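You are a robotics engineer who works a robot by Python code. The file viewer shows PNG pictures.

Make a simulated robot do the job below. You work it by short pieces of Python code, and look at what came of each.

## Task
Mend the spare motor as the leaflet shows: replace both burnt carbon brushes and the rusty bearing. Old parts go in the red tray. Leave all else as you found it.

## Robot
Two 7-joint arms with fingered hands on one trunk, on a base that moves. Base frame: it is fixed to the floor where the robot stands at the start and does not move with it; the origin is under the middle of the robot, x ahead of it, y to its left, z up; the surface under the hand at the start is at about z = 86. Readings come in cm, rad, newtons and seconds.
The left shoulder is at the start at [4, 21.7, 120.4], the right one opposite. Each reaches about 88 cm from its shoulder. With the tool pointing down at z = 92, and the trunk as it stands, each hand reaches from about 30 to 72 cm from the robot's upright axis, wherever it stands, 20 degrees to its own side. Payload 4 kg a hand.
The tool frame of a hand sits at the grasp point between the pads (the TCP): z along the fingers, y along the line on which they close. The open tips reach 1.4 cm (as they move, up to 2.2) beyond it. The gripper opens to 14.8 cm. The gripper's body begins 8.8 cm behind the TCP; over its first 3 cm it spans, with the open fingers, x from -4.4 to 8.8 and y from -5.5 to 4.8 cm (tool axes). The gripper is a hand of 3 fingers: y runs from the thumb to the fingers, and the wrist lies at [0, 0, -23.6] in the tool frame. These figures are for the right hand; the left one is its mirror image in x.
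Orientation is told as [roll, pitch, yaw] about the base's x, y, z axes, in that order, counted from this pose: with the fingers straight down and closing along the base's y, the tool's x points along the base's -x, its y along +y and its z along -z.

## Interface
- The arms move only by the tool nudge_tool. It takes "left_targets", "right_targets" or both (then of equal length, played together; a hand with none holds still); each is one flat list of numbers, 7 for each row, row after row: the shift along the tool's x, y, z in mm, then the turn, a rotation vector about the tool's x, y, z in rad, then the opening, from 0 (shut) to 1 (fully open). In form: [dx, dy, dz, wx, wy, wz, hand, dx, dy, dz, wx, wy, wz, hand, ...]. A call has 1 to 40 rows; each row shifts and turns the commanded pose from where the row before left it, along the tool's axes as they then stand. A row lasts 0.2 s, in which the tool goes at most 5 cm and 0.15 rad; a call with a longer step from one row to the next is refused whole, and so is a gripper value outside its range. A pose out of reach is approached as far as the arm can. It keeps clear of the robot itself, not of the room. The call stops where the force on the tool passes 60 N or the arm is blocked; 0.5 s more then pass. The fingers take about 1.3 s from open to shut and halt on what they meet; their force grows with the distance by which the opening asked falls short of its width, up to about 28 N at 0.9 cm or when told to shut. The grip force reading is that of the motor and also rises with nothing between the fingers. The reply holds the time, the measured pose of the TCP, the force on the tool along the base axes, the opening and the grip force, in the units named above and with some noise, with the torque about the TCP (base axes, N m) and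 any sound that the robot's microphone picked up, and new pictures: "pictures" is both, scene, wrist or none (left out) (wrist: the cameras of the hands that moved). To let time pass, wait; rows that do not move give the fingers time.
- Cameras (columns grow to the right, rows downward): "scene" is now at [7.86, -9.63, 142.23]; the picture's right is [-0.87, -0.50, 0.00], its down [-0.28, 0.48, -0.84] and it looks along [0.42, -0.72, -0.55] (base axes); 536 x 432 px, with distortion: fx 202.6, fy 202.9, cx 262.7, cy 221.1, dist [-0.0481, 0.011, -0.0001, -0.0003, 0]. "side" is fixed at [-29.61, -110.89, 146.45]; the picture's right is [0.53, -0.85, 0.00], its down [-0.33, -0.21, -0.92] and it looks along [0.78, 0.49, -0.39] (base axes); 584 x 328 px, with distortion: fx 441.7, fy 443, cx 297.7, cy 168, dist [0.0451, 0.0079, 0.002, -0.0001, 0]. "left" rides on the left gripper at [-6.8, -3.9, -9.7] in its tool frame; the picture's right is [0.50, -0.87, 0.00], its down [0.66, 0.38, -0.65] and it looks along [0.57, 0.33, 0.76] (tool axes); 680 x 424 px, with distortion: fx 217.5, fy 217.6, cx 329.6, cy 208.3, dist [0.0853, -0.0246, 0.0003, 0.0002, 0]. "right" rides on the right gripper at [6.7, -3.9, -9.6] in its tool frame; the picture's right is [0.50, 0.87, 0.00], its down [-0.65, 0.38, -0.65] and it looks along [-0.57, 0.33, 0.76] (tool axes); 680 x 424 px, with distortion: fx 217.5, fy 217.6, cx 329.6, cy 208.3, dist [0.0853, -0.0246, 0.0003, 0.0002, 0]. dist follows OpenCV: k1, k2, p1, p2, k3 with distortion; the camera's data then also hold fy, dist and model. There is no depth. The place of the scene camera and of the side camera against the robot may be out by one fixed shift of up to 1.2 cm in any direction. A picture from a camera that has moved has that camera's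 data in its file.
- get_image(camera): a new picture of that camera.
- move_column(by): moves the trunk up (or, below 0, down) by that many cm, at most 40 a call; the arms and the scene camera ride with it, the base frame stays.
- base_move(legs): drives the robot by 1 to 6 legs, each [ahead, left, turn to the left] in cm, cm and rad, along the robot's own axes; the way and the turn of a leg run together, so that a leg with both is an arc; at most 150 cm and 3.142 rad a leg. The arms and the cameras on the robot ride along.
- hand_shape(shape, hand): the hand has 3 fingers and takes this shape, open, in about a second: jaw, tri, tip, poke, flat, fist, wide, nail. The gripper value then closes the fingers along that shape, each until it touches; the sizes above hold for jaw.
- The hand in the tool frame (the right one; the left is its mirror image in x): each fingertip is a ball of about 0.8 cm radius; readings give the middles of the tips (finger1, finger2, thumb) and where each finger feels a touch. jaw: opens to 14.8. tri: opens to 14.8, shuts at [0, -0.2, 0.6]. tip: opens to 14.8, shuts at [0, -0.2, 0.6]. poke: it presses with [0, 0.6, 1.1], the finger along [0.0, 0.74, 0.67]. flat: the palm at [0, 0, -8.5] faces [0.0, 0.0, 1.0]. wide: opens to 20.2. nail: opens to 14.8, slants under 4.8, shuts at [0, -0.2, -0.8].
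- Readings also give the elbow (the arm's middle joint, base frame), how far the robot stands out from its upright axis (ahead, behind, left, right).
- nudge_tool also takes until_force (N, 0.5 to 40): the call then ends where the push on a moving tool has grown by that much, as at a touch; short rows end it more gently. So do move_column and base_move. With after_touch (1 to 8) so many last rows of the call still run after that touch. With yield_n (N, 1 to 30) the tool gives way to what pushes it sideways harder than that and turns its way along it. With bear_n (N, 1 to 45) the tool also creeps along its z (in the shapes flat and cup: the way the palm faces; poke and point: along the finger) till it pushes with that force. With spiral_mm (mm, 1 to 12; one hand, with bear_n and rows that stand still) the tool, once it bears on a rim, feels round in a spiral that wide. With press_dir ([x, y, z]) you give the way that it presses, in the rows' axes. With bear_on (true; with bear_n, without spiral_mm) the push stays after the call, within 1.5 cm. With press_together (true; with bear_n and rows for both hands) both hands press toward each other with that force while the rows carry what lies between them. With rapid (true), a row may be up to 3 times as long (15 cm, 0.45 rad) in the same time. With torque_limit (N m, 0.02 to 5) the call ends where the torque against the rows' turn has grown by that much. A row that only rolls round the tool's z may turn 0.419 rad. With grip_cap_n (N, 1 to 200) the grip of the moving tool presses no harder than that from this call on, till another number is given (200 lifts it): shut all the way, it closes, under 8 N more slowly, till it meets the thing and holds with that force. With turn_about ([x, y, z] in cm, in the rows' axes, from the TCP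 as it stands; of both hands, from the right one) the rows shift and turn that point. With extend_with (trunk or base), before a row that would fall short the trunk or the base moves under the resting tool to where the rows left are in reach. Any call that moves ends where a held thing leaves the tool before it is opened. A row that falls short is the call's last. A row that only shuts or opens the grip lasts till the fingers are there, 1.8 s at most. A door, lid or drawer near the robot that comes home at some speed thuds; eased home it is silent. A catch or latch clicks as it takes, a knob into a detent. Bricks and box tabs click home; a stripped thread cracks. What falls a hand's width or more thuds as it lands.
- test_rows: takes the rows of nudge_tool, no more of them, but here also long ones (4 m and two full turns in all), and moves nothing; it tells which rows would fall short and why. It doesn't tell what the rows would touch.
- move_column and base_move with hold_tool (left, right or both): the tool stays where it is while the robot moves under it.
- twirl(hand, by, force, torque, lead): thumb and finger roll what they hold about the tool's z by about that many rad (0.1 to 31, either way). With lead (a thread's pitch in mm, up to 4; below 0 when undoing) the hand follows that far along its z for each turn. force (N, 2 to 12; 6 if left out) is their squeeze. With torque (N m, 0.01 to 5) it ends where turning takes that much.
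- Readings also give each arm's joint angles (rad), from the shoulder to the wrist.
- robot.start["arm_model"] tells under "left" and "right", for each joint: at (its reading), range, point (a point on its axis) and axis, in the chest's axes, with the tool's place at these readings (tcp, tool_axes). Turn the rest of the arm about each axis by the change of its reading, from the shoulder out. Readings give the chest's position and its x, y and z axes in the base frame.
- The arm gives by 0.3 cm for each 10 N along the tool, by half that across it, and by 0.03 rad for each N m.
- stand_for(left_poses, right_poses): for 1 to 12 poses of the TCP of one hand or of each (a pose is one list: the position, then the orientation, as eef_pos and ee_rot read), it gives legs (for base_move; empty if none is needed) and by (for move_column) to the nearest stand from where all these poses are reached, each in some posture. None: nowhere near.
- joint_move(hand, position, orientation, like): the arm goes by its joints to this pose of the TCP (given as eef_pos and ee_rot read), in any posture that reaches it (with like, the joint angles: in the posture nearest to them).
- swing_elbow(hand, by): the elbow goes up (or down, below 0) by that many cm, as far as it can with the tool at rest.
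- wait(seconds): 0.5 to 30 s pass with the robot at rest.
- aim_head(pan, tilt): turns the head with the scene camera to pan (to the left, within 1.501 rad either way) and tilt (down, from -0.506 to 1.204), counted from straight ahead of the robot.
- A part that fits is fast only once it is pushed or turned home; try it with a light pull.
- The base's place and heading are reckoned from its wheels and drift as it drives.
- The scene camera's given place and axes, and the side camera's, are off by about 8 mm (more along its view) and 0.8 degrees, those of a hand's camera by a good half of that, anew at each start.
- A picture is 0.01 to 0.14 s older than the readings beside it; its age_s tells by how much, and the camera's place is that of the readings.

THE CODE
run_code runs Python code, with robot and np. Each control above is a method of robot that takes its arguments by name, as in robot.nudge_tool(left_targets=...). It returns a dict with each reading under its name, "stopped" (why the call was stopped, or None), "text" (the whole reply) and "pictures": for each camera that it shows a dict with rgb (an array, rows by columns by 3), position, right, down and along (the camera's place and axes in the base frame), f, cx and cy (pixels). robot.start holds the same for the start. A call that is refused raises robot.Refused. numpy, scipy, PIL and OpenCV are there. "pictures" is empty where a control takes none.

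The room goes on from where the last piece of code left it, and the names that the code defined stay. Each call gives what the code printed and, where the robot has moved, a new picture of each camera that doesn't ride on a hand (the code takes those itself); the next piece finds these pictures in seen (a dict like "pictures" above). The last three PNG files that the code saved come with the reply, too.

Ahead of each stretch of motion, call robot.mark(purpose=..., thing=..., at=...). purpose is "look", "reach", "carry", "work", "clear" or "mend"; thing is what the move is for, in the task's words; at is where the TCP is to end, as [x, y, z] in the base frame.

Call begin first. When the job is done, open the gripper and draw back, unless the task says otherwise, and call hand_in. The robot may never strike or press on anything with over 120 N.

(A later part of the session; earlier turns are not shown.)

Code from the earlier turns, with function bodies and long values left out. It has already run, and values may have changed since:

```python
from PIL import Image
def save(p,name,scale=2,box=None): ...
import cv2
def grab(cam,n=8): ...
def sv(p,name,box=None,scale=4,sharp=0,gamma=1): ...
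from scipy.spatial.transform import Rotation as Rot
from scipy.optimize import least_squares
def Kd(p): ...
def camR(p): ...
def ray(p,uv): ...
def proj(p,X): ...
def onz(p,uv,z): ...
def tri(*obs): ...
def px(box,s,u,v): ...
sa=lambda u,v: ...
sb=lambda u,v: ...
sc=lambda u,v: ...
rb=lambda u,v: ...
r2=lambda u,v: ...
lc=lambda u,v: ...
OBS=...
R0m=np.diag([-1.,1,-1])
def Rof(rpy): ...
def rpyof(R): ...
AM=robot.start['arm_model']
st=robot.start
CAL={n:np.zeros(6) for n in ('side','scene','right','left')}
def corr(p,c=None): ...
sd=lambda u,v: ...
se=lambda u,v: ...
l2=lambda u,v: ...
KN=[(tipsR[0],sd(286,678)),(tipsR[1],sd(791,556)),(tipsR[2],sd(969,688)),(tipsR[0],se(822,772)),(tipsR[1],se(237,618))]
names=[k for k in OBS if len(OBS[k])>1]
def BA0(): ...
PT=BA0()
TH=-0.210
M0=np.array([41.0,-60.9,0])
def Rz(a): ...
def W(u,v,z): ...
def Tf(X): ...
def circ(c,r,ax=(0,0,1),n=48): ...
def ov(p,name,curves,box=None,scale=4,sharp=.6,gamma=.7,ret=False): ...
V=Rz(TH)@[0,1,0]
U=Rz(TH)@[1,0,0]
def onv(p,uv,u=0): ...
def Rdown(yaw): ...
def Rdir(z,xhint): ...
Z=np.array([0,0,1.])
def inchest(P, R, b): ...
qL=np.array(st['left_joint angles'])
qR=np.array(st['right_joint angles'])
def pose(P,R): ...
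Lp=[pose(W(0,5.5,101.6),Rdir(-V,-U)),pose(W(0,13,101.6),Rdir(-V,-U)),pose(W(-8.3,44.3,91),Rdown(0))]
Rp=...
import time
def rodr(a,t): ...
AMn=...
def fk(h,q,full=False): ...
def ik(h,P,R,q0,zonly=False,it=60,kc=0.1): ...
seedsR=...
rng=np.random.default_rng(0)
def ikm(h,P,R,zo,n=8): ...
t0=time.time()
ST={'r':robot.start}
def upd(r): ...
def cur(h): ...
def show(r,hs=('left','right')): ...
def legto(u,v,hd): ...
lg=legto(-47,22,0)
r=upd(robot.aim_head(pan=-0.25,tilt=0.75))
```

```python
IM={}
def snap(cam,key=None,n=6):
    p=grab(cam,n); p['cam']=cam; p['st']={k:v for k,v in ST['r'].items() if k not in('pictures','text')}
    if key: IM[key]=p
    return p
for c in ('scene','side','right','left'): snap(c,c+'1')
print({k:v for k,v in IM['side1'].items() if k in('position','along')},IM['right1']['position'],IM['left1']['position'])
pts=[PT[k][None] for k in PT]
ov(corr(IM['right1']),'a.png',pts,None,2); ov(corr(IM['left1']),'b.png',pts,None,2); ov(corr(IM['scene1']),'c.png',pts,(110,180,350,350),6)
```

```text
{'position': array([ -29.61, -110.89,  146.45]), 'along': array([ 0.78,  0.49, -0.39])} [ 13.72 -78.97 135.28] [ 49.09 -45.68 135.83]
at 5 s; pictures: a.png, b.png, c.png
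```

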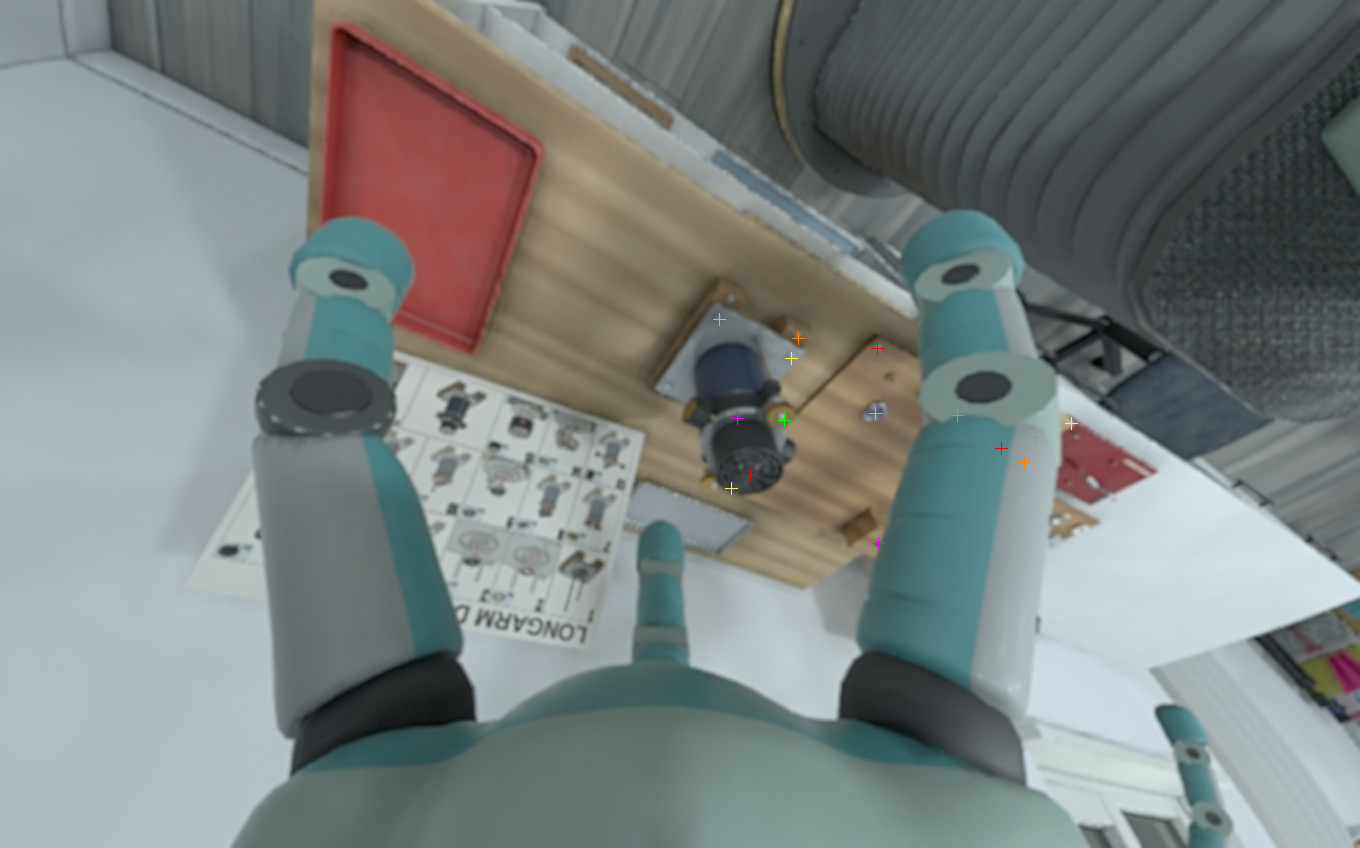

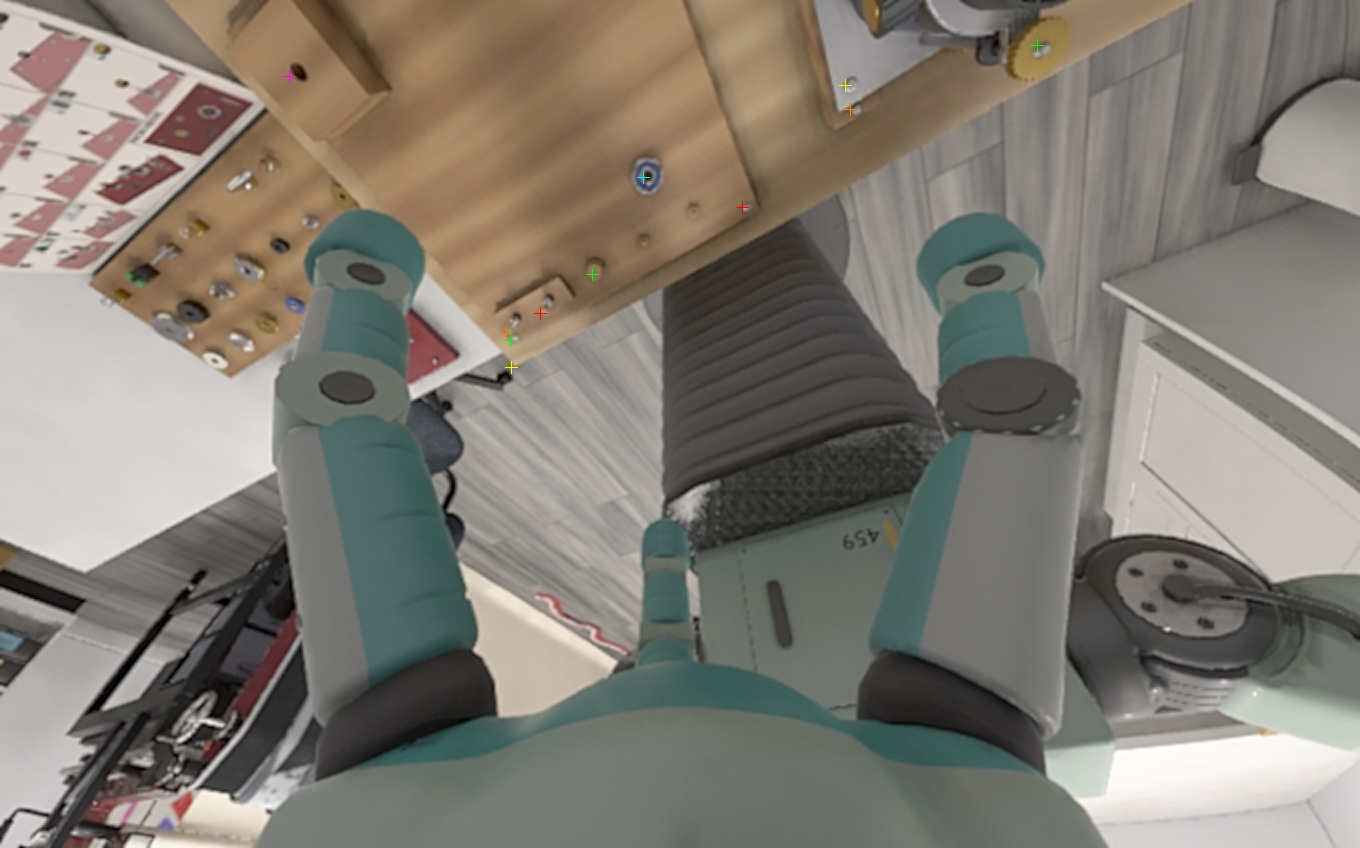

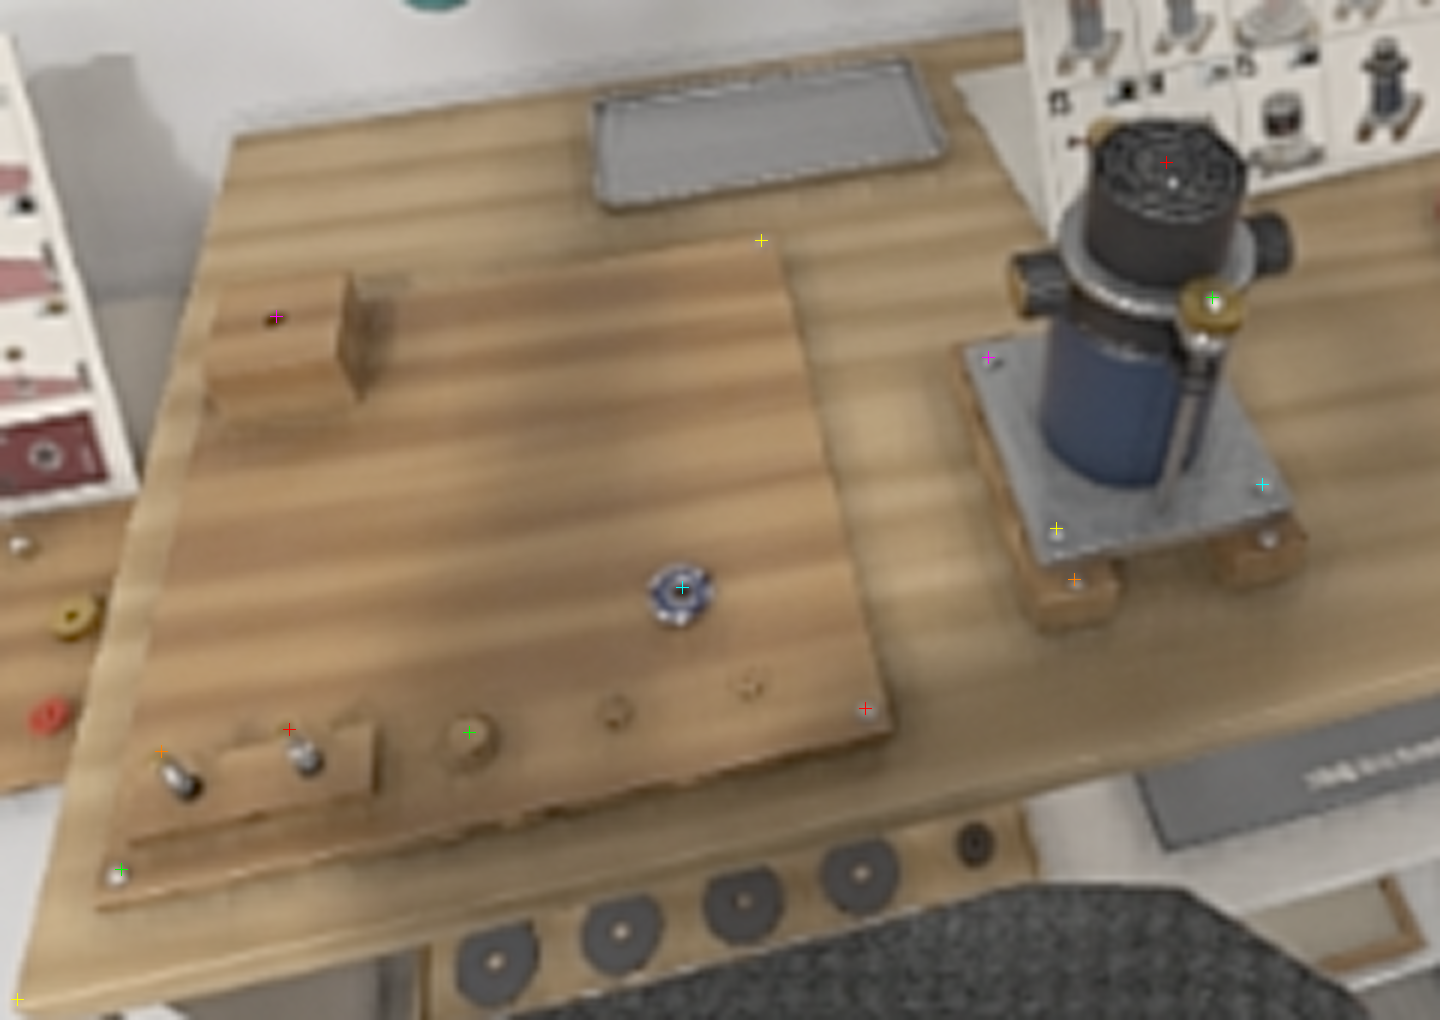

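```python
G={'left':1.0,'right':1.0}   # last commanded opening
WM=14.8
def samples(h,wps,speed=18,wspeed=0.62,blend=4.0,n=None,start=None):
    """wps: list of (P,R[,width cm]); smooth path with rounded corners, eased at both ends"""
    P0,Rr=cur(h) if start is None else start[:2]
    g0=G[h] if start is None else start[2]
    Ps=[P0];Rs=[Rr];gs=[g0]
    for w in wps:
        Ps.append(Ps[-1] if w[0] is None else np.array(w[0],float)); Rs.append(Rs[-1] if w[1] is None else w[1]); gs.append(w[2]/WM if len(w)>2 and w[2] is not None else gs[-1])
    k=speed/wspeed
    L=[max(np.linalg.norm(Ps[i+1]-Ps[i]),k*Rot.from_matrix(Rs[i].T@Rs[i+1]).magnitude(),1e-3) for i in range(len(wps))]
    rv=[Rot.from_matrix(Rs[i].T@Rs[i+1]).as_rotvec() for i in range(len(wps))]
    S=np.r_[0,np.cumsum(L)]
    b=[0]+[min(blend,L[i-1]/2,L[i]/2) for i in range(1,len(L))]+[0]
    def ramp(x,bb): return max(x,0) if (bb==0 or abs(x)>=bb) else (x+bb)**2/(4*bb)
    def at(s):
        P=Ps[0].copy();R=Rs[0].copy();g=gs[0]
        for i in range(len(L)):
            f=(ramp(s-S[i],b[i])-ramp(s-S[i+1],b[i+1]))/L[i]
            P=P+f*(Ps[i+1]-Ps[i]);R=R@Rot.from_rotvec(f*rv[i]).as_matrix();g+=f*(gs[i+1]-gs[i])
        return P,R,min(max(g,0),1)
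    if n is None: n=max(2,int(np.ceil(S[-1]/(speed*.2)+1.2)))
    w=np.minimum(1,np.minimum(np.arange(1,n+1),np.arange(n,0,-1))/2.3); s=np.cumsum(w)/w.sum()*S[-1]
    return [(Ps[0],Rs[0],gs[0])]+[at(x) for x in s]
def torows(sm):
    rows=[]
    for (P,R,_),(P2,R2,g) in zip(sm[:-1],sm[1:]):
        rows+=list(R.T@(P2-P)*10)+list(Rot.from_matrix(R.T@R2).as_rotvec())+[g]
    return [float(x) for x in rows]
def run(h,rows,quiet=False,**kw):
    for i in range(0,len(rows),280):
        r=upd(robot.nudge_tool(**{h+'_targets':rows[i:i+280]},**kw)); G[h]=rows[i:i+280][-1]
        if r['stopped']: break
    if not quiet: show(r,[h])
    return r
def go(h,wps,speed=18,wspeed=0.62,blend=4.0,test=False,n=None,quiet=False,**kw):
    rows=torows(samples(h,wps,speed,wspeed,blend,n))
    if test: print(len(rows)//7,robot.test_rows(**{h+'_targets':rows[:280]})['text']); return
    return run(h,rows,quiet,**kw)
def grip(h,w,**kw): return run(h,[0,0,0,0,0,0,w/WM],**kw)
def mark(p,t,P): robot.mark(purpose=p,thing=t,at=[float(x) for x in P])
mark('reach','fan cover',W(0,0,106.3))
go('right',[(W(0,0,114),Rdown(0),9.0)])
p=snap('right','r2')
mod=[circ(W(0,0,107.3),3.25),circ(W(0,0,103.2),3.25),circ(W(0,-6.4,101.6),1.4,V),circ(W(0,6.4,101.6),1.4,V),circ(W(-5.7,0,104.5),1.3),circ(W(5.7,0,104.5),1.3)]
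ov(corr(p),'a.png',mod,None,2); ov(corr(p),'b.png',mod,(220,40,440,260),6)
```

```text
t 6.9 stopped None
  right T [ -0.02  -0.05 114.04] z-axis [-0.002, 0.0, -1.0] x-axis [-1.0, 0.001, 0.002] F [ 0.73 -0.56 -0.8 ] M [0.02 0.01 0.04] w 8.41 g 0.1 q [-0.74  2.51  0.87  1.76 -1.44  1.62  1.92]
  > right joints allow a turn about the tool's z of: [1.047, -4.887]
at 7 s; pictures: scene, side, a.png, b.png
```

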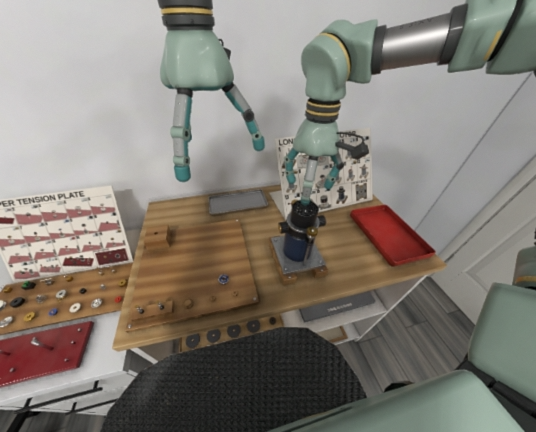

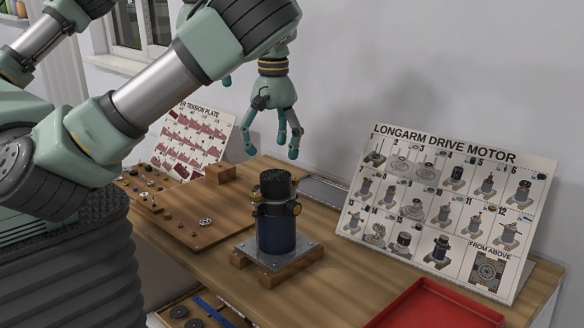

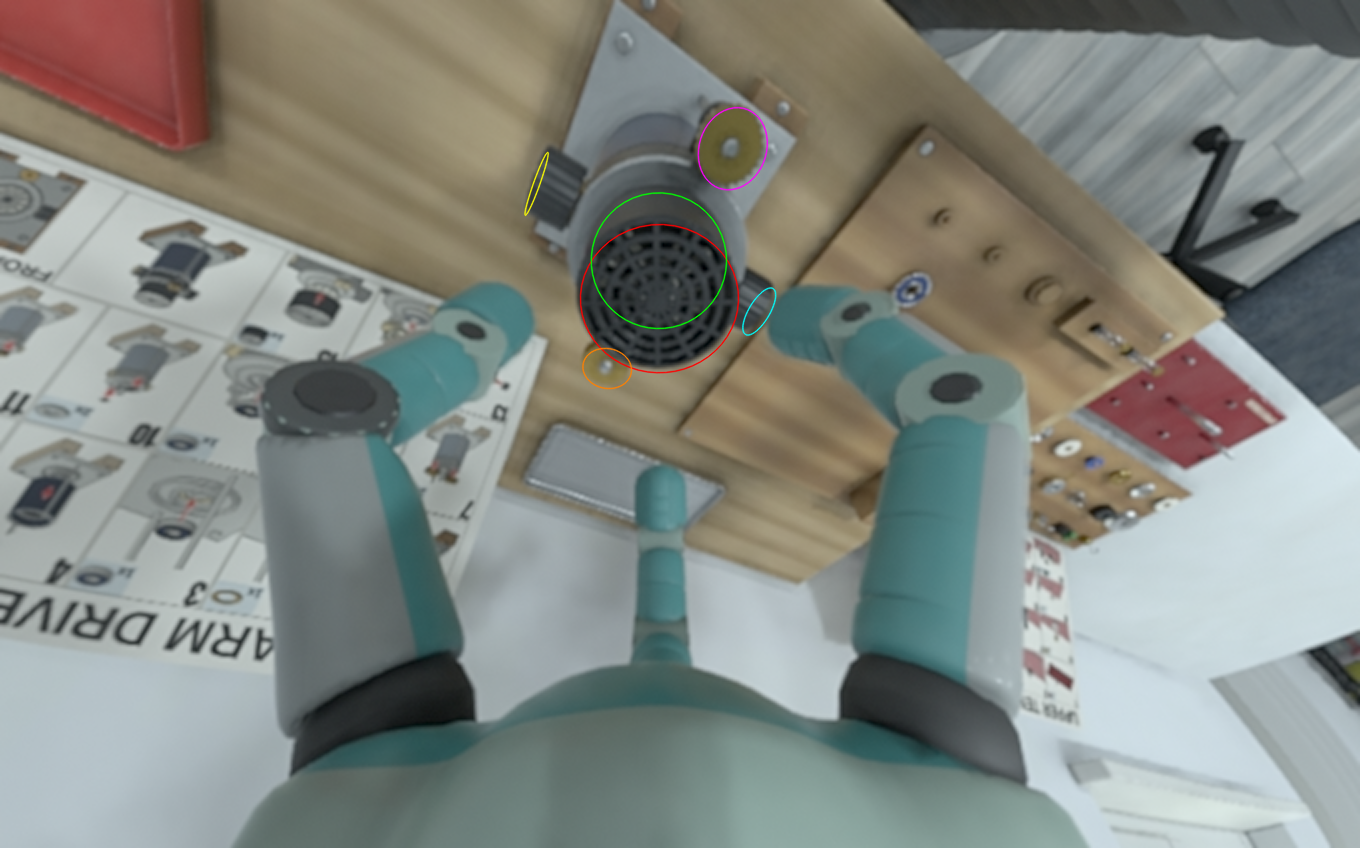

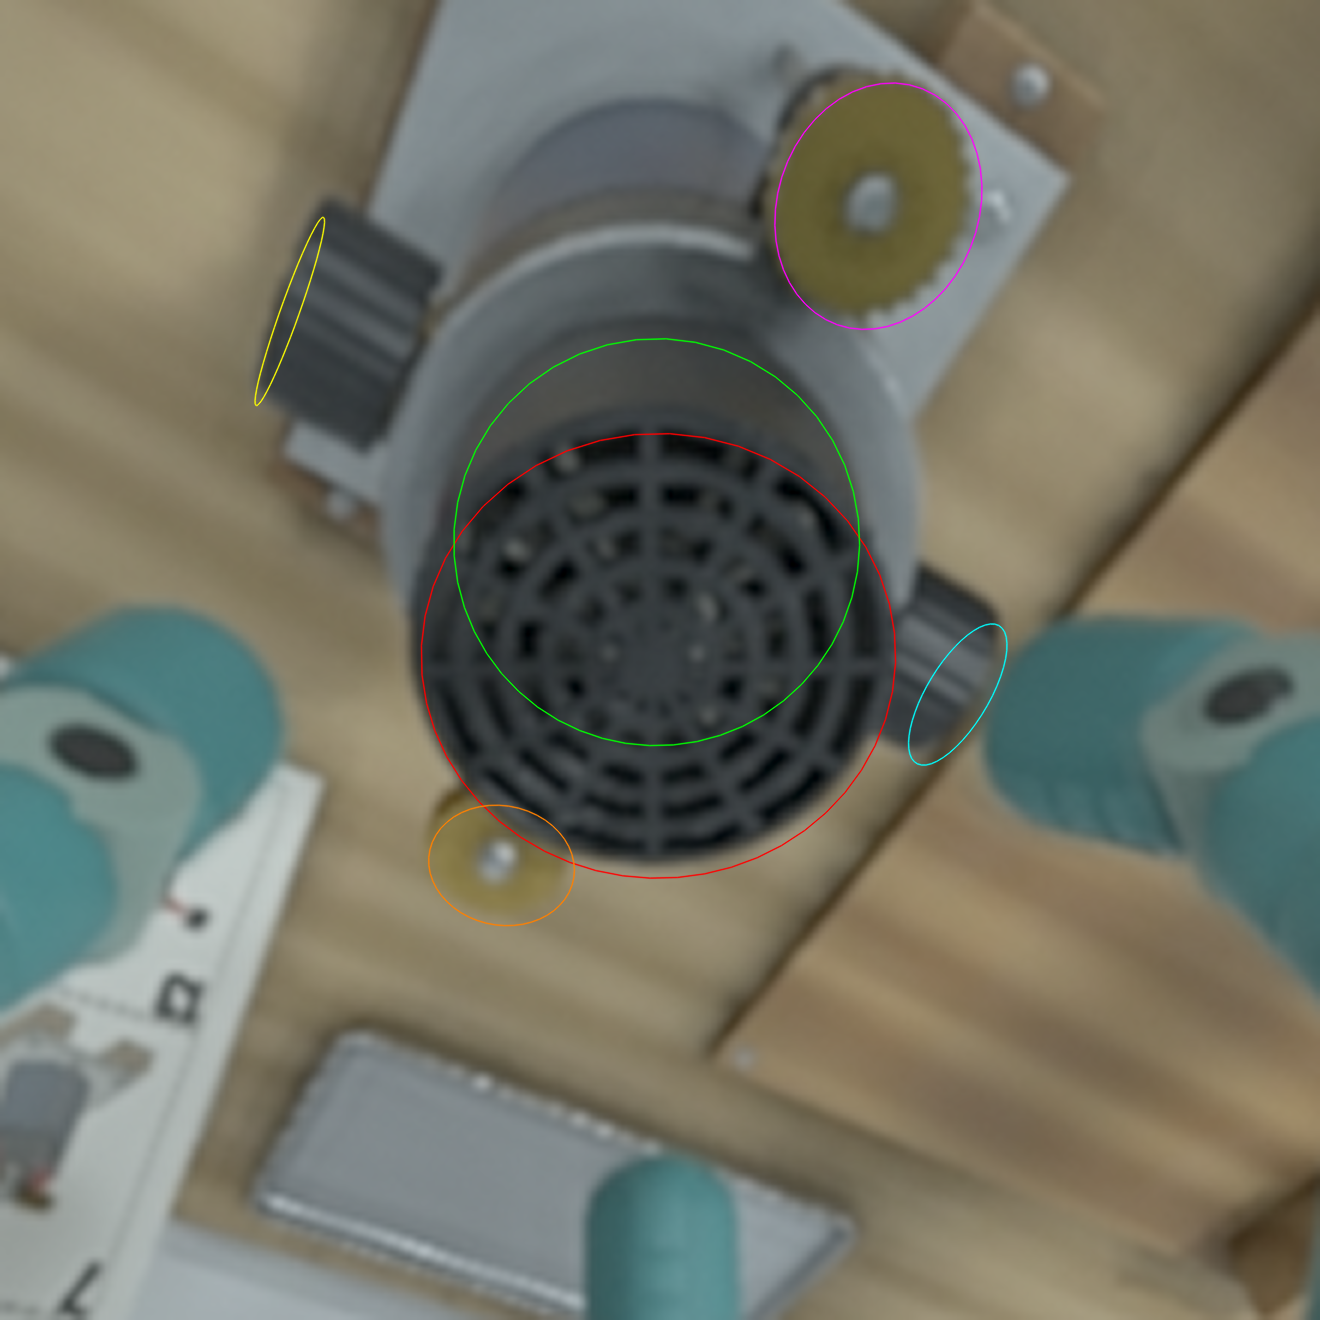

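```python
print(ST['r']['right_fingertips'])
PT['rod far top']=W(5.7,0,105); PT['foot screw R']=W(-7.78,-4.96,89.17); PT['foot screw BR']=W(7.78,-4.96,89.17); PT['plate screw BR']=W(5.5,-5.4,90.4)
def montage(items,name,half=10,s=10,cols=7,gamma=.75):
    tiles=[];info=[]
    for i,(key,k) in enumerate(items):
        p=IM[key]; uv=proj(corr(p),PT[k])[0]; c=np.round(uv).astype(int)
        a=cv2.getRectSubPix(p['rgbf'].astype(np.float32),(2*half+1,2*half+1),(float(uv[0]),float(uv[1])))
        a=cv2.resize(a,None,fx=s,fy=s,interpolation=cv2.INTER_CUBIC); a=a+.7*(a-cv2.GaussianBlur(a,(0,0),s))
        a=np.ascontiguousarray((255*(np.clip(a,0,255)/255)**gamma).astype(np.uint8)); m=a.shape[0]//2
        for t in range(-half,half+1,2):
            cv2.circle(a,(m+t*s,m),1,(255,0,0),-1); cv2.circle(a,(m,m+t*s),1,(255,0,0),-1)
        cv2.putText(a,f'{i} {key} {k}',(2,12),0,.42,(255,255,0),1); tiles.append(a); info.append((key,k,uv))
    while len(tiles)%cols: tiles.append(np.zeros_like(tiles[0]))
    Image.fromarray(np.vstack([np.hstack(tiles[i:i+cols]) for i in range(0,len(tiles),cols)])).save(name); return info
items=[('r2',k) for k in ['cover top','rod near top','rod far top','plate screw FR','foot screw L','foot screw R','foot screw BR','board screw FR','board screw FL','board screw BR','new bearing']]
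items+=[('right1',k) for k in ['cover top','rod near top','plate screw FR','plate screw FL','foot screw R','board screw FR','new bearing']]
items+=[('left1',k) for k in ['rod near top','plate screw FL','foot screw L','board screw FR','board screw FL','new bearing','block hole']]
items+=[('scene1',k) for k in ['cover top','rod near top','plate screw FR','plate screw FL','plate screw BL','foot screw L','foot screw R','board screw FR','board screw FL','new bearing']]
INFO=montage(items,'a.png')
```

```text
[[4.17, 2.32, 0.59], [-4.18, 2.38, 0.6], [0.0, -5.28, 0.62]]
at 7 s; pictures: a.png
```

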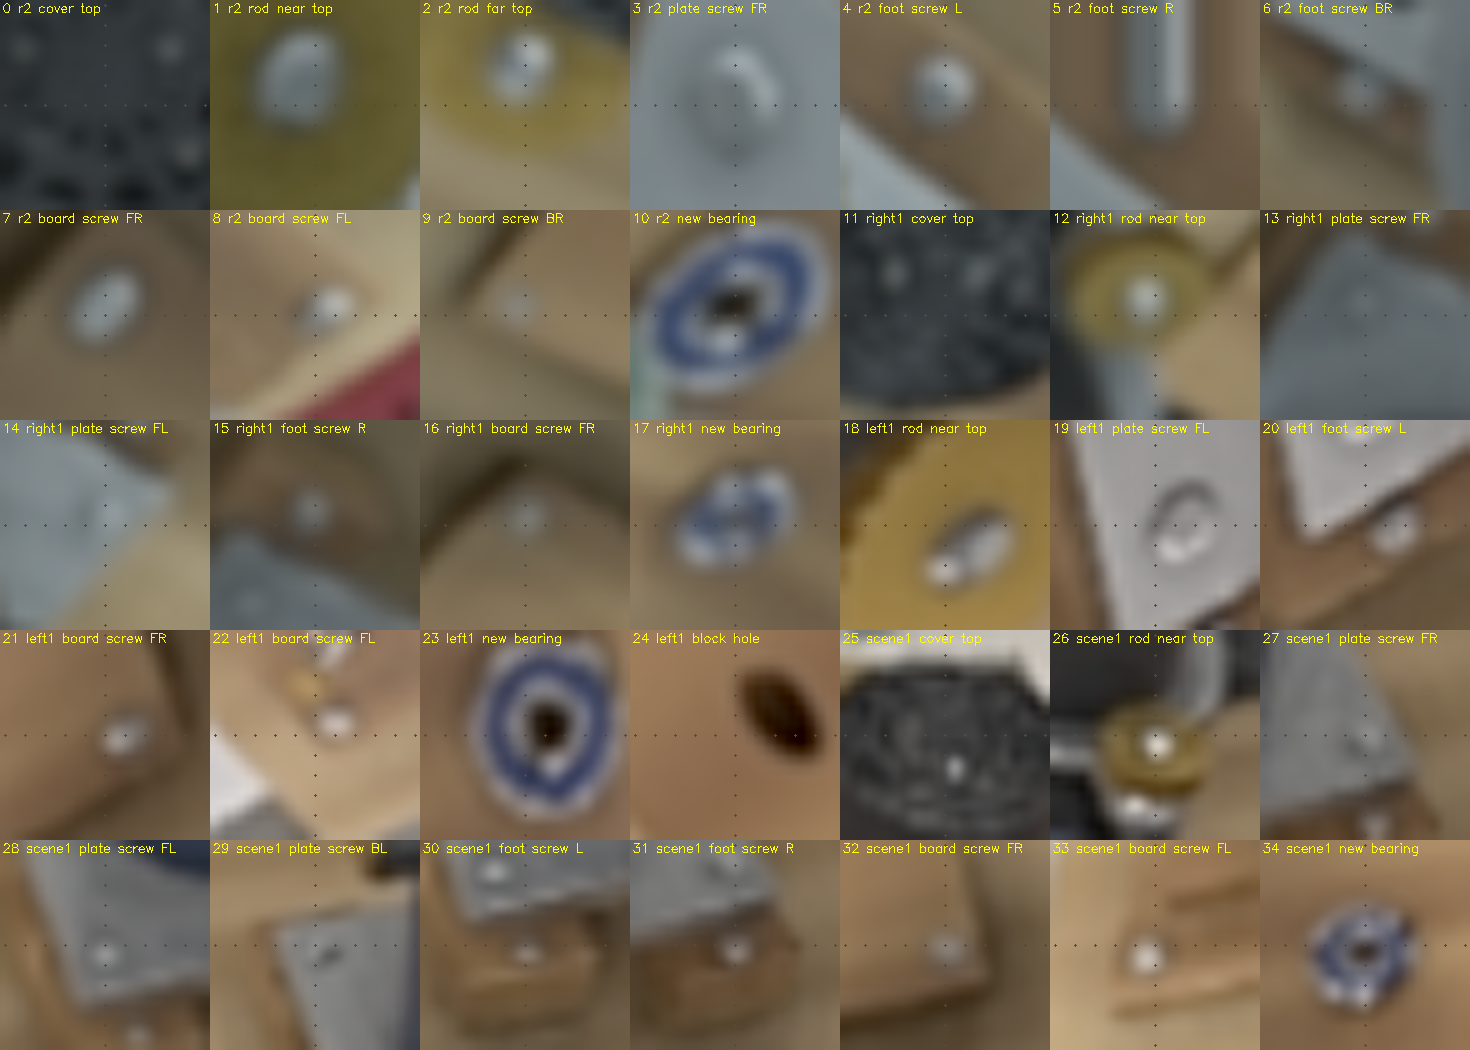

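```python
OB={k:[(p,uv,0) for p,uv in OBS[k]] for k in names}
def addobs(info,d,half=10,s=10,stand=1):
    for i,(x,y) in d.items():
        key,k,uv=info[i]; OB.setdefault(k,[]).append((IM[key],uv+(np.array([x,y])-((2*half+1)*s-1)/2)/s,stand))
addobs(INFO,{0:(96,58),1:(87,88),2:(99,76),3:(98,100),4:(102,92),6:(100,92),7:(103,99),8:(118,100),9:(97,92),10:(103,102),12:(94,88),13:(104,92),15:(101,90),16:(108,96),17:(106,102),18:(148,122),19:(133,103),20:(134,110),21:(124,107),22:(124,92),23:(127,95),24:(151,83),25:(105,115),26:(107,115),27:(108,112),28:(104,116),29:(115,115),30:(106,112),31:(105,110),32:(105,109),33:(96,118),34:(102,114)})
OB['rod far top'].append((*sa(666,203),0)); OB['foot screw R'].append((*sa(409,1066),0))
STAND={0:np.zeros(3)}; REF=1
def fproj(p,c,X):
    R=p.setdefault('R0',camR(p)); o=np.array(p['position'])+R@c[:3]; R=R@rodr(c[3:]/max(np.linalg.norm(c[3:]),1e-12),np.linalg.norm(c[3:]))
    x=(X-o)@R; a,b=x[0]/x[2],x[1]/x[2]; k1,k2,p1,p2,_=p['dist']; r2=a*a+b*b; f=1+k1*r2+k2*r2*r2
    return np.array([p['f']*(a*f+2*p1*a*b+p2*(r2+2*a*a))+p['cx'],p['fy']*(b*f+p1*(r2+2*b*b)+2*p2*a*b)+p['cy']])
def tostand(X,s): return Rz(s[2])@(X-M00)+M00+np.array([s[0],s[1],0])
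M00=M0.copy(); EXTRA=[]
def BA(verbose=True):
    ks=[k for k in OB if len(OB[k])>1]; cams=list(CAL); ss=list(STAND); n0=24+3*len(ss)
    def f(x):
        c={n:x[6*i:6*i+6] for i,n in enumerate(cams)}; S={s:x[24+3*i:27+3*i] for i,s in enumerate(ss)}; X=x[n0:].reshape(-1,3); r=[]
        for n in cams:
            s=(0.9,0.012) if n in('side','scene') else (0.3,0.006)
            r+=list(c[n][:3]/s[0])+list(c[n][3:]/s[1])
        for s in ss: r+=list(S[s]/[.5,.5,.008])
        for k,Xk in zip(ks,X):
            for p,uv,s in OB[k]: r+=list((fproj(p,c[p['cam']],Xk if s==REF else tostand(Xk,S[s]))-uv)/0.5)
        for Xk,(p,uv) in KN: r+=list((fproj(p,c[p['cam']],Xk)-uv)/1.0)
        d=dict(zip(ks,X))
        for a,b in (('board screw FR','board screw FL'),('board screw FR','board screw BR'),('plate screw FL','plate screw FR'),('plate screw FL','plate screw BL'),('rod near top','rod far top'),('foot screw L','foot screw R')): r.append((d[a][2]-d[b][2])/.04)
        for e in EXTRA: r+=list(e(c,d))
        return np.array(r)
    x0=np.r_[np.concatenate([CAL[n] for n in cams]),np.concatenate([STAND[s] for s in ss]),np.concatenate([PT[k] for k in ks])]
    s=least_squares(f,x0,loss='soft_l1',x_scale='jac',max_nfev=25)
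    for i,n in enumerate(cams): CAL[n]=s.x[6*i:6*i+6]; print(n,CAL[n][:3],np.degrees(CAL[n][3:]))
    for i,k in enumerate(ss): STAND[k]=s.x[24+3*i:27+3*i]; print('stand',k,STAND[k][:2],np.degrees(STAND[k][2]))
    PT.update(dict(zip(ks,s.x[n0:].reshape(-1,3)))); print('cost',s.cost)
    if verbose:
        for k in ks: print(k,Tf(PT[k]),np.round([np.linalg.norm(fproj(p,CAL[p['cam']],PT[k] if s==REF else tostand(PT[k],STAND[s]))-uv) for p,uv,s in OB[k]],1))
BA()
```

```text
side [0.6  0.64 0.51] [-0.05 -0.26 -0.32]
scene [ 0.66  1.   -0.44] [-0.2  -0.15 -0.67]
right [ 0.03 -0.17 -0.92] [ 0.05 -0.19  0.33]
left [-0.09 -0.03 -0.48] [ 0.05  0.08 -0.68]
stand 0 [ 0.32 -0.21] 0.014926920616055129
cost 31.55289460031968
cover top [ -0.22  -0.24 107.13] [0.5 0.1 0.8 1.7 0.3]
rod near top [ -5.91  -0.3  104.75] [0.1 0.2 0.3 0.3 0.4 0.5 0.2]
plate screw FL [-5.83  5.08 89.97] [0.1 0.4 0.1 0.4 0.4]
plate screw FR [-5.83 -5.73 89.98] [0.6 0.2 0.7 0.4 0.6 0.3]
plate screw BL [ 5.4   5.21 89.97] [0.1 0.4 0.9]
foot screw L [-8.03  4.75 88.75] [0.4 0.3 0.3 0.1 0.1 0.1]
board screw FR [-11.12  15.72  86.91] [0.3 0.3 0.4 0.1 0.2 0.4 0.5]
board screw FL [-11.18  47.65  86.9 ] [0.4 0.2 0.4 0.1 0.3 0.3 0.2]
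board screw BR [20.85 15.69 86.9 ] [0.2 0.2 0.5]
new bearing [-3.48 23.16 87.73] [0.2 0.2 0.5 0.2 0.4 0.2 0.2]
block hole [16.18 43.13 91.3 ] [0.2 0.2 0.3 0.2]
brush1 top [-8.65 44.64 91.29] [0.2 0.6 0.2]
brush2 top [-8.68 39.63 91.14] [0.4 0.7 0.1]
big peg [-8.71 33.1  87.82] [0.8 0.1 0.1 1.4]
table FL [-14.98  51.54  85.32] [0.2 0.3 1.2]
rod far top [  5.49  -0.26 104.75] [0.  0.1]
foot screw R [-8.02 -5.27 88.75] [0.1 0.3 0.3]
at 7 s; pictures: none, as the robot has not moved
```

```python
M0=W(-0.21,-0.27,0)
go('right',[(W(0,0,106.1),Rdown(0),8.4)],speed=10,until_force=6)
p=snap('right','r3')
r=grip('right',0,grip_cap_n=15); print(r['right_fingertips'])
p=snap('right','r4')
ov(corr(p),'a.png',[circ(W(0,0,107.13),3.25),circ(W(0,0,103.0),3.25)],(130,60,530,400),3.5)
```

```text
t 11.5 stopped None
  right T [ -0.11   0.16 106.26] z-axis [0.0, 0.002, -1.0] x-axis [-1.0, 0.001, -0.0] F [-0.02  0.1  -0.1 ] M [-0.02  0.02 -0.02] w 8.51 g 0.0 q [-0.86  2.48  0.84  1.88 -1.51  1.43  2.09]
  > right joints allow a turn about the tool's z of: [0.873, -5.061]
t 13.1 stopped None
  right T [ -0.14   0.17 106.21] z-axis [-0.002, 0.002, -1.0] x-axis [-1.0, 0.001, 0.002] F [-0.89  0.32  0.3 ] M [ 0.02 -0.03 -0.05] w 6.38 g 15.4 q [-0.86  2.48  0.84  1.88 -1.51  1.43  2.09]
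  > right joints allow a turn about the tool's z of: [0.873, -5.061]
   right_touch [[2.79, 1.43, 0.57], [-2.94, 1.55, 0.65], [-0.13, -3.65, 0.4]]
[[3.23, 1.89, 0.5], [-3.33, 2.02, 0.64], [-0.04, -4.03, 0.44]]
at 13 s; pictures: scene, side, a.png
```

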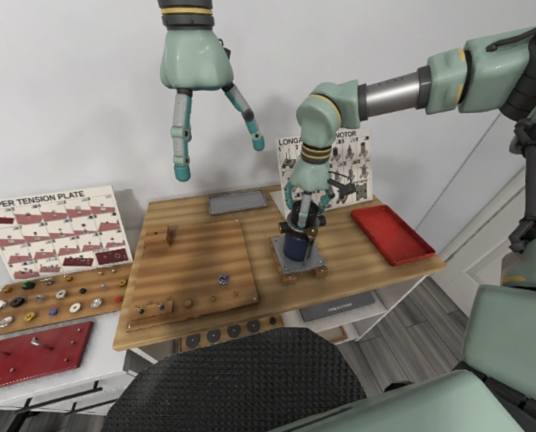

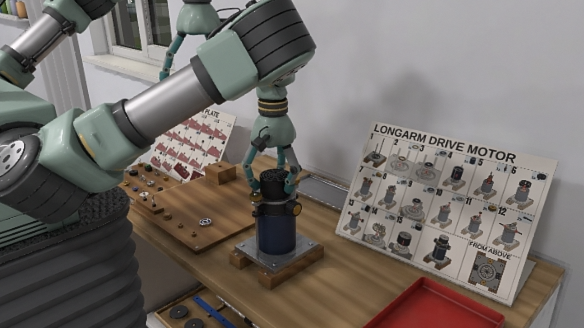

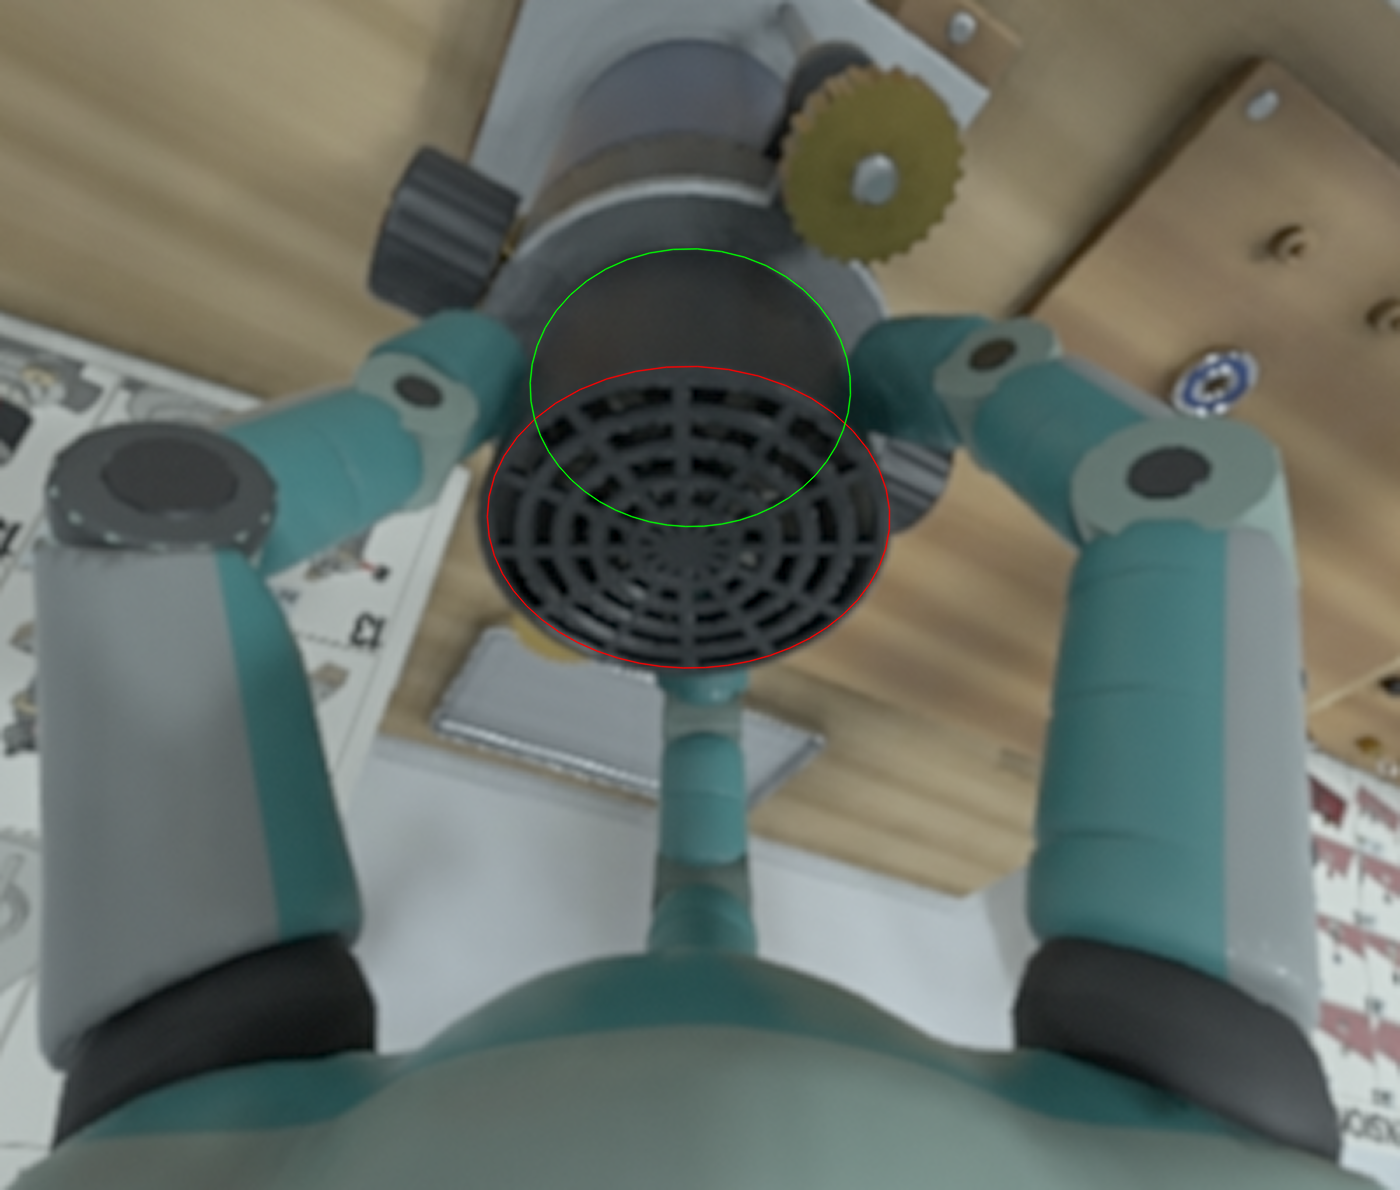

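```python
def tipcircle(r,h):
    t=np.array(r[h+'_fingertips']); A=np.c_[2*t[:,:2],np.ones(3)]; s=np.linalg.solve(A,(t[:,:2]**2).sum(1)); return np.array([s[0],s[1],t[:,2].mean()]),np.sqrt(s[2]+s[0]**2+s[1]**2)
HOME={}
HOME['cover']=(cur('right'),tipcircle(ST['r'],'right')); print(HOME['cover'][1])
P,R=cur('right')
mark('carry','fan cover',W(9,-17,89))
r=go('right',[(P+[0,0,2.0],R)],speed=3,until_force=20); print(r['right_fingertips'])
p=snap('right','r5',3); s=snap('side',None,3)
ov(corr(p),'a.png',[],(130,60,530,400),3); sv(s,'b.png',(220,130,340,260),7,.6,.7)
```

```text
(array([-0.09, -0.14,  0.53]), np.float64(3.891896148016863))
t 14.6 stopped None
  right T [ -0.12   0.16 108.32] z-axis [0.0, 0.002, -1.0] x-axis [-1.0, 0.001, -0.0] F [ 0.32 -0.55 -0.4 ] M [0.01 0.01 0.  ] w 6.42 g 14.8 q [-0.83  2.48  0.86  1.85 -1.49  1.49  2.04]
  > right joints allow a turn about the tool's z of: [0.873, -4.887]
  > heard: pop
   right_touch [[2.84, 1.48, 0.47], [-3.01, 1.55, 0.52], [-0.09, -3.62, 0.5]]
[[3.31, 1.86, 0.42], [-3.28, 1.96, 0.4], [-0.04, -4.03, 0.44]]
at 15 s; pictures: scene, side, a.png, b.png
```

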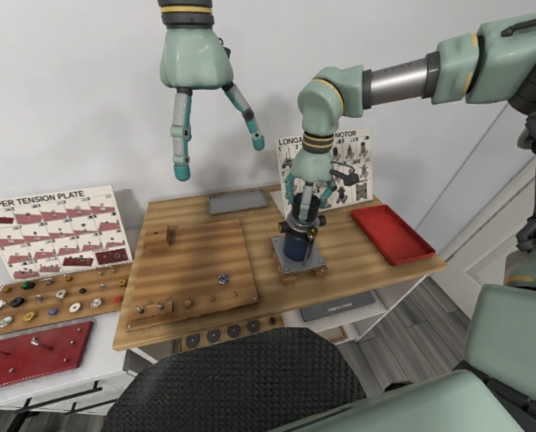

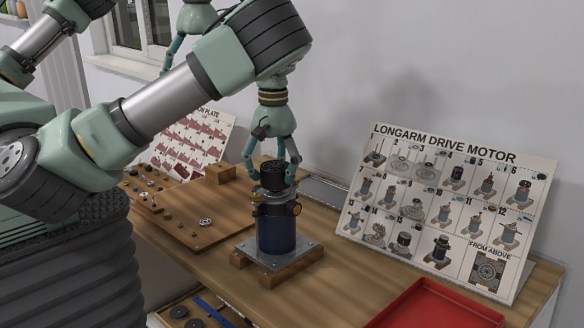

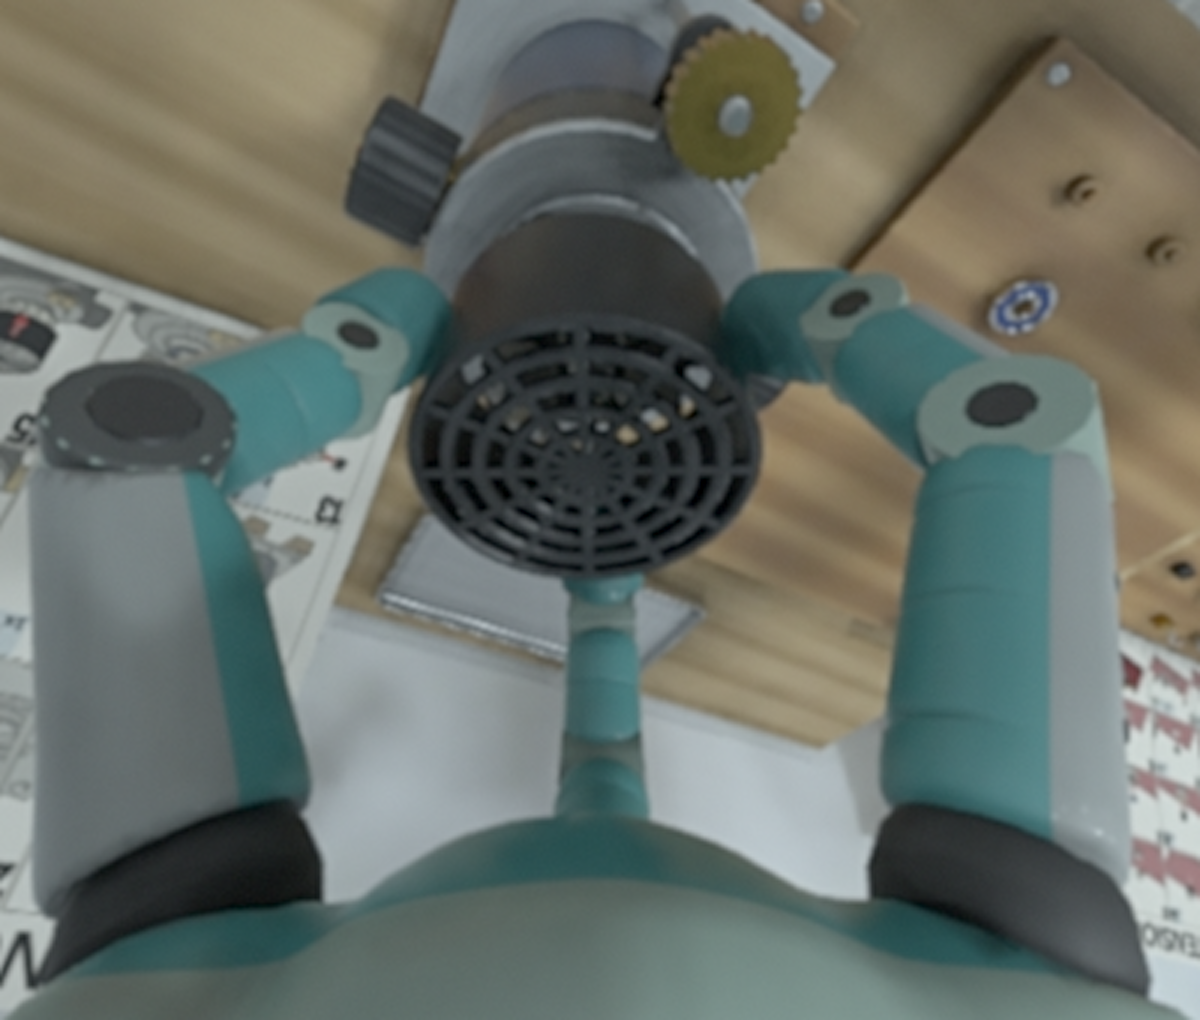

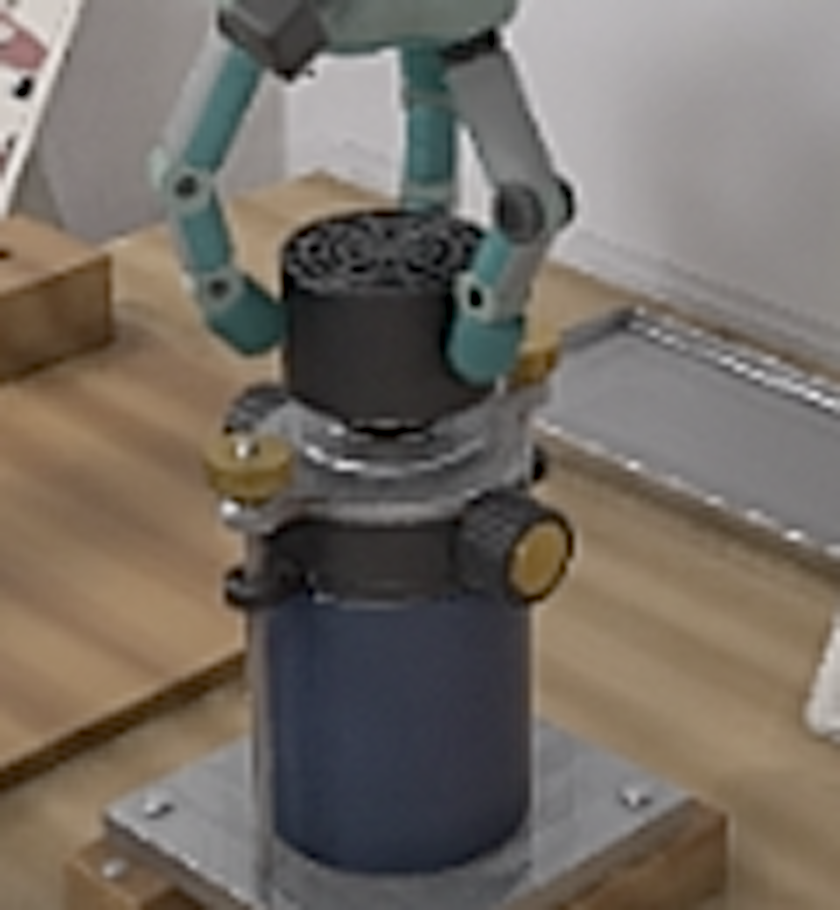

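```python
P,R=cur('right')
go('right',[(P+[0,0,5.5],R),(W(8,-17,113),R),(W(9,-18,90.4),R)],speed=20,blend=3)
r=go('right',[(W(9,-18,88.0),R)],speed=2,until_force=2.5)
p=snap('right','r6',3); s=snap('side','s6',6); c=snap('scene','c6',6)
ov(corr(p),'a.png',[],None,2); sv(s,'b.png',(235,150,325,240),12,.6,.7)
```

```text
t 18.2 stopped None
  right T [  9.4  -18.    90.51] z-axis [0.002, -0.005, -1.0] x-axis [-1.0, 0.0, -0.002] F [ 0.1   0.02 -0.2 ] M [-0.02 -0.01 -0.01] w 6.42 g 14.9 q [-1.15  2.53  0.35  1.27 -1.04  1.02  1.43]
  > right joints allow a turn about the tool's z of: [1.571, -4.363]
   right_touch [[2.75, 1.49, 0.57], [-3.01, 1.51, 0.6], [-0.08, -3.57, 0.47]]
t 19.5 stopped None
  right T [  8.93 -18.05  89.19] z-axis [0.002, -0.005, -1.0] x-axis [-1.0, 0.0, -0.002] F [-0.62 -0.44 -0.8 ] M [0.03 0.02 0.03] w 6.42 g 14.3 q [-1.15  2.55  0.29  1.29 -0.98  0.95  1.43]
  > right hand out of reach, approached as far as the arm can: row 5 (row 5: joint 1, 2 at its end (1 is at the shoulder); short by 0.5 cm and 0.0 rad)
  > right joints allow a turn about the tool's z of: [1.571, -4.363]
   right_touch [[2.64, 1.54, 0.54], [-3.03, 1.45, 0.63], [-0.17, -3.72, 0.48]]
at 19 s; pictures: scene, side, a.png, b.png
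```

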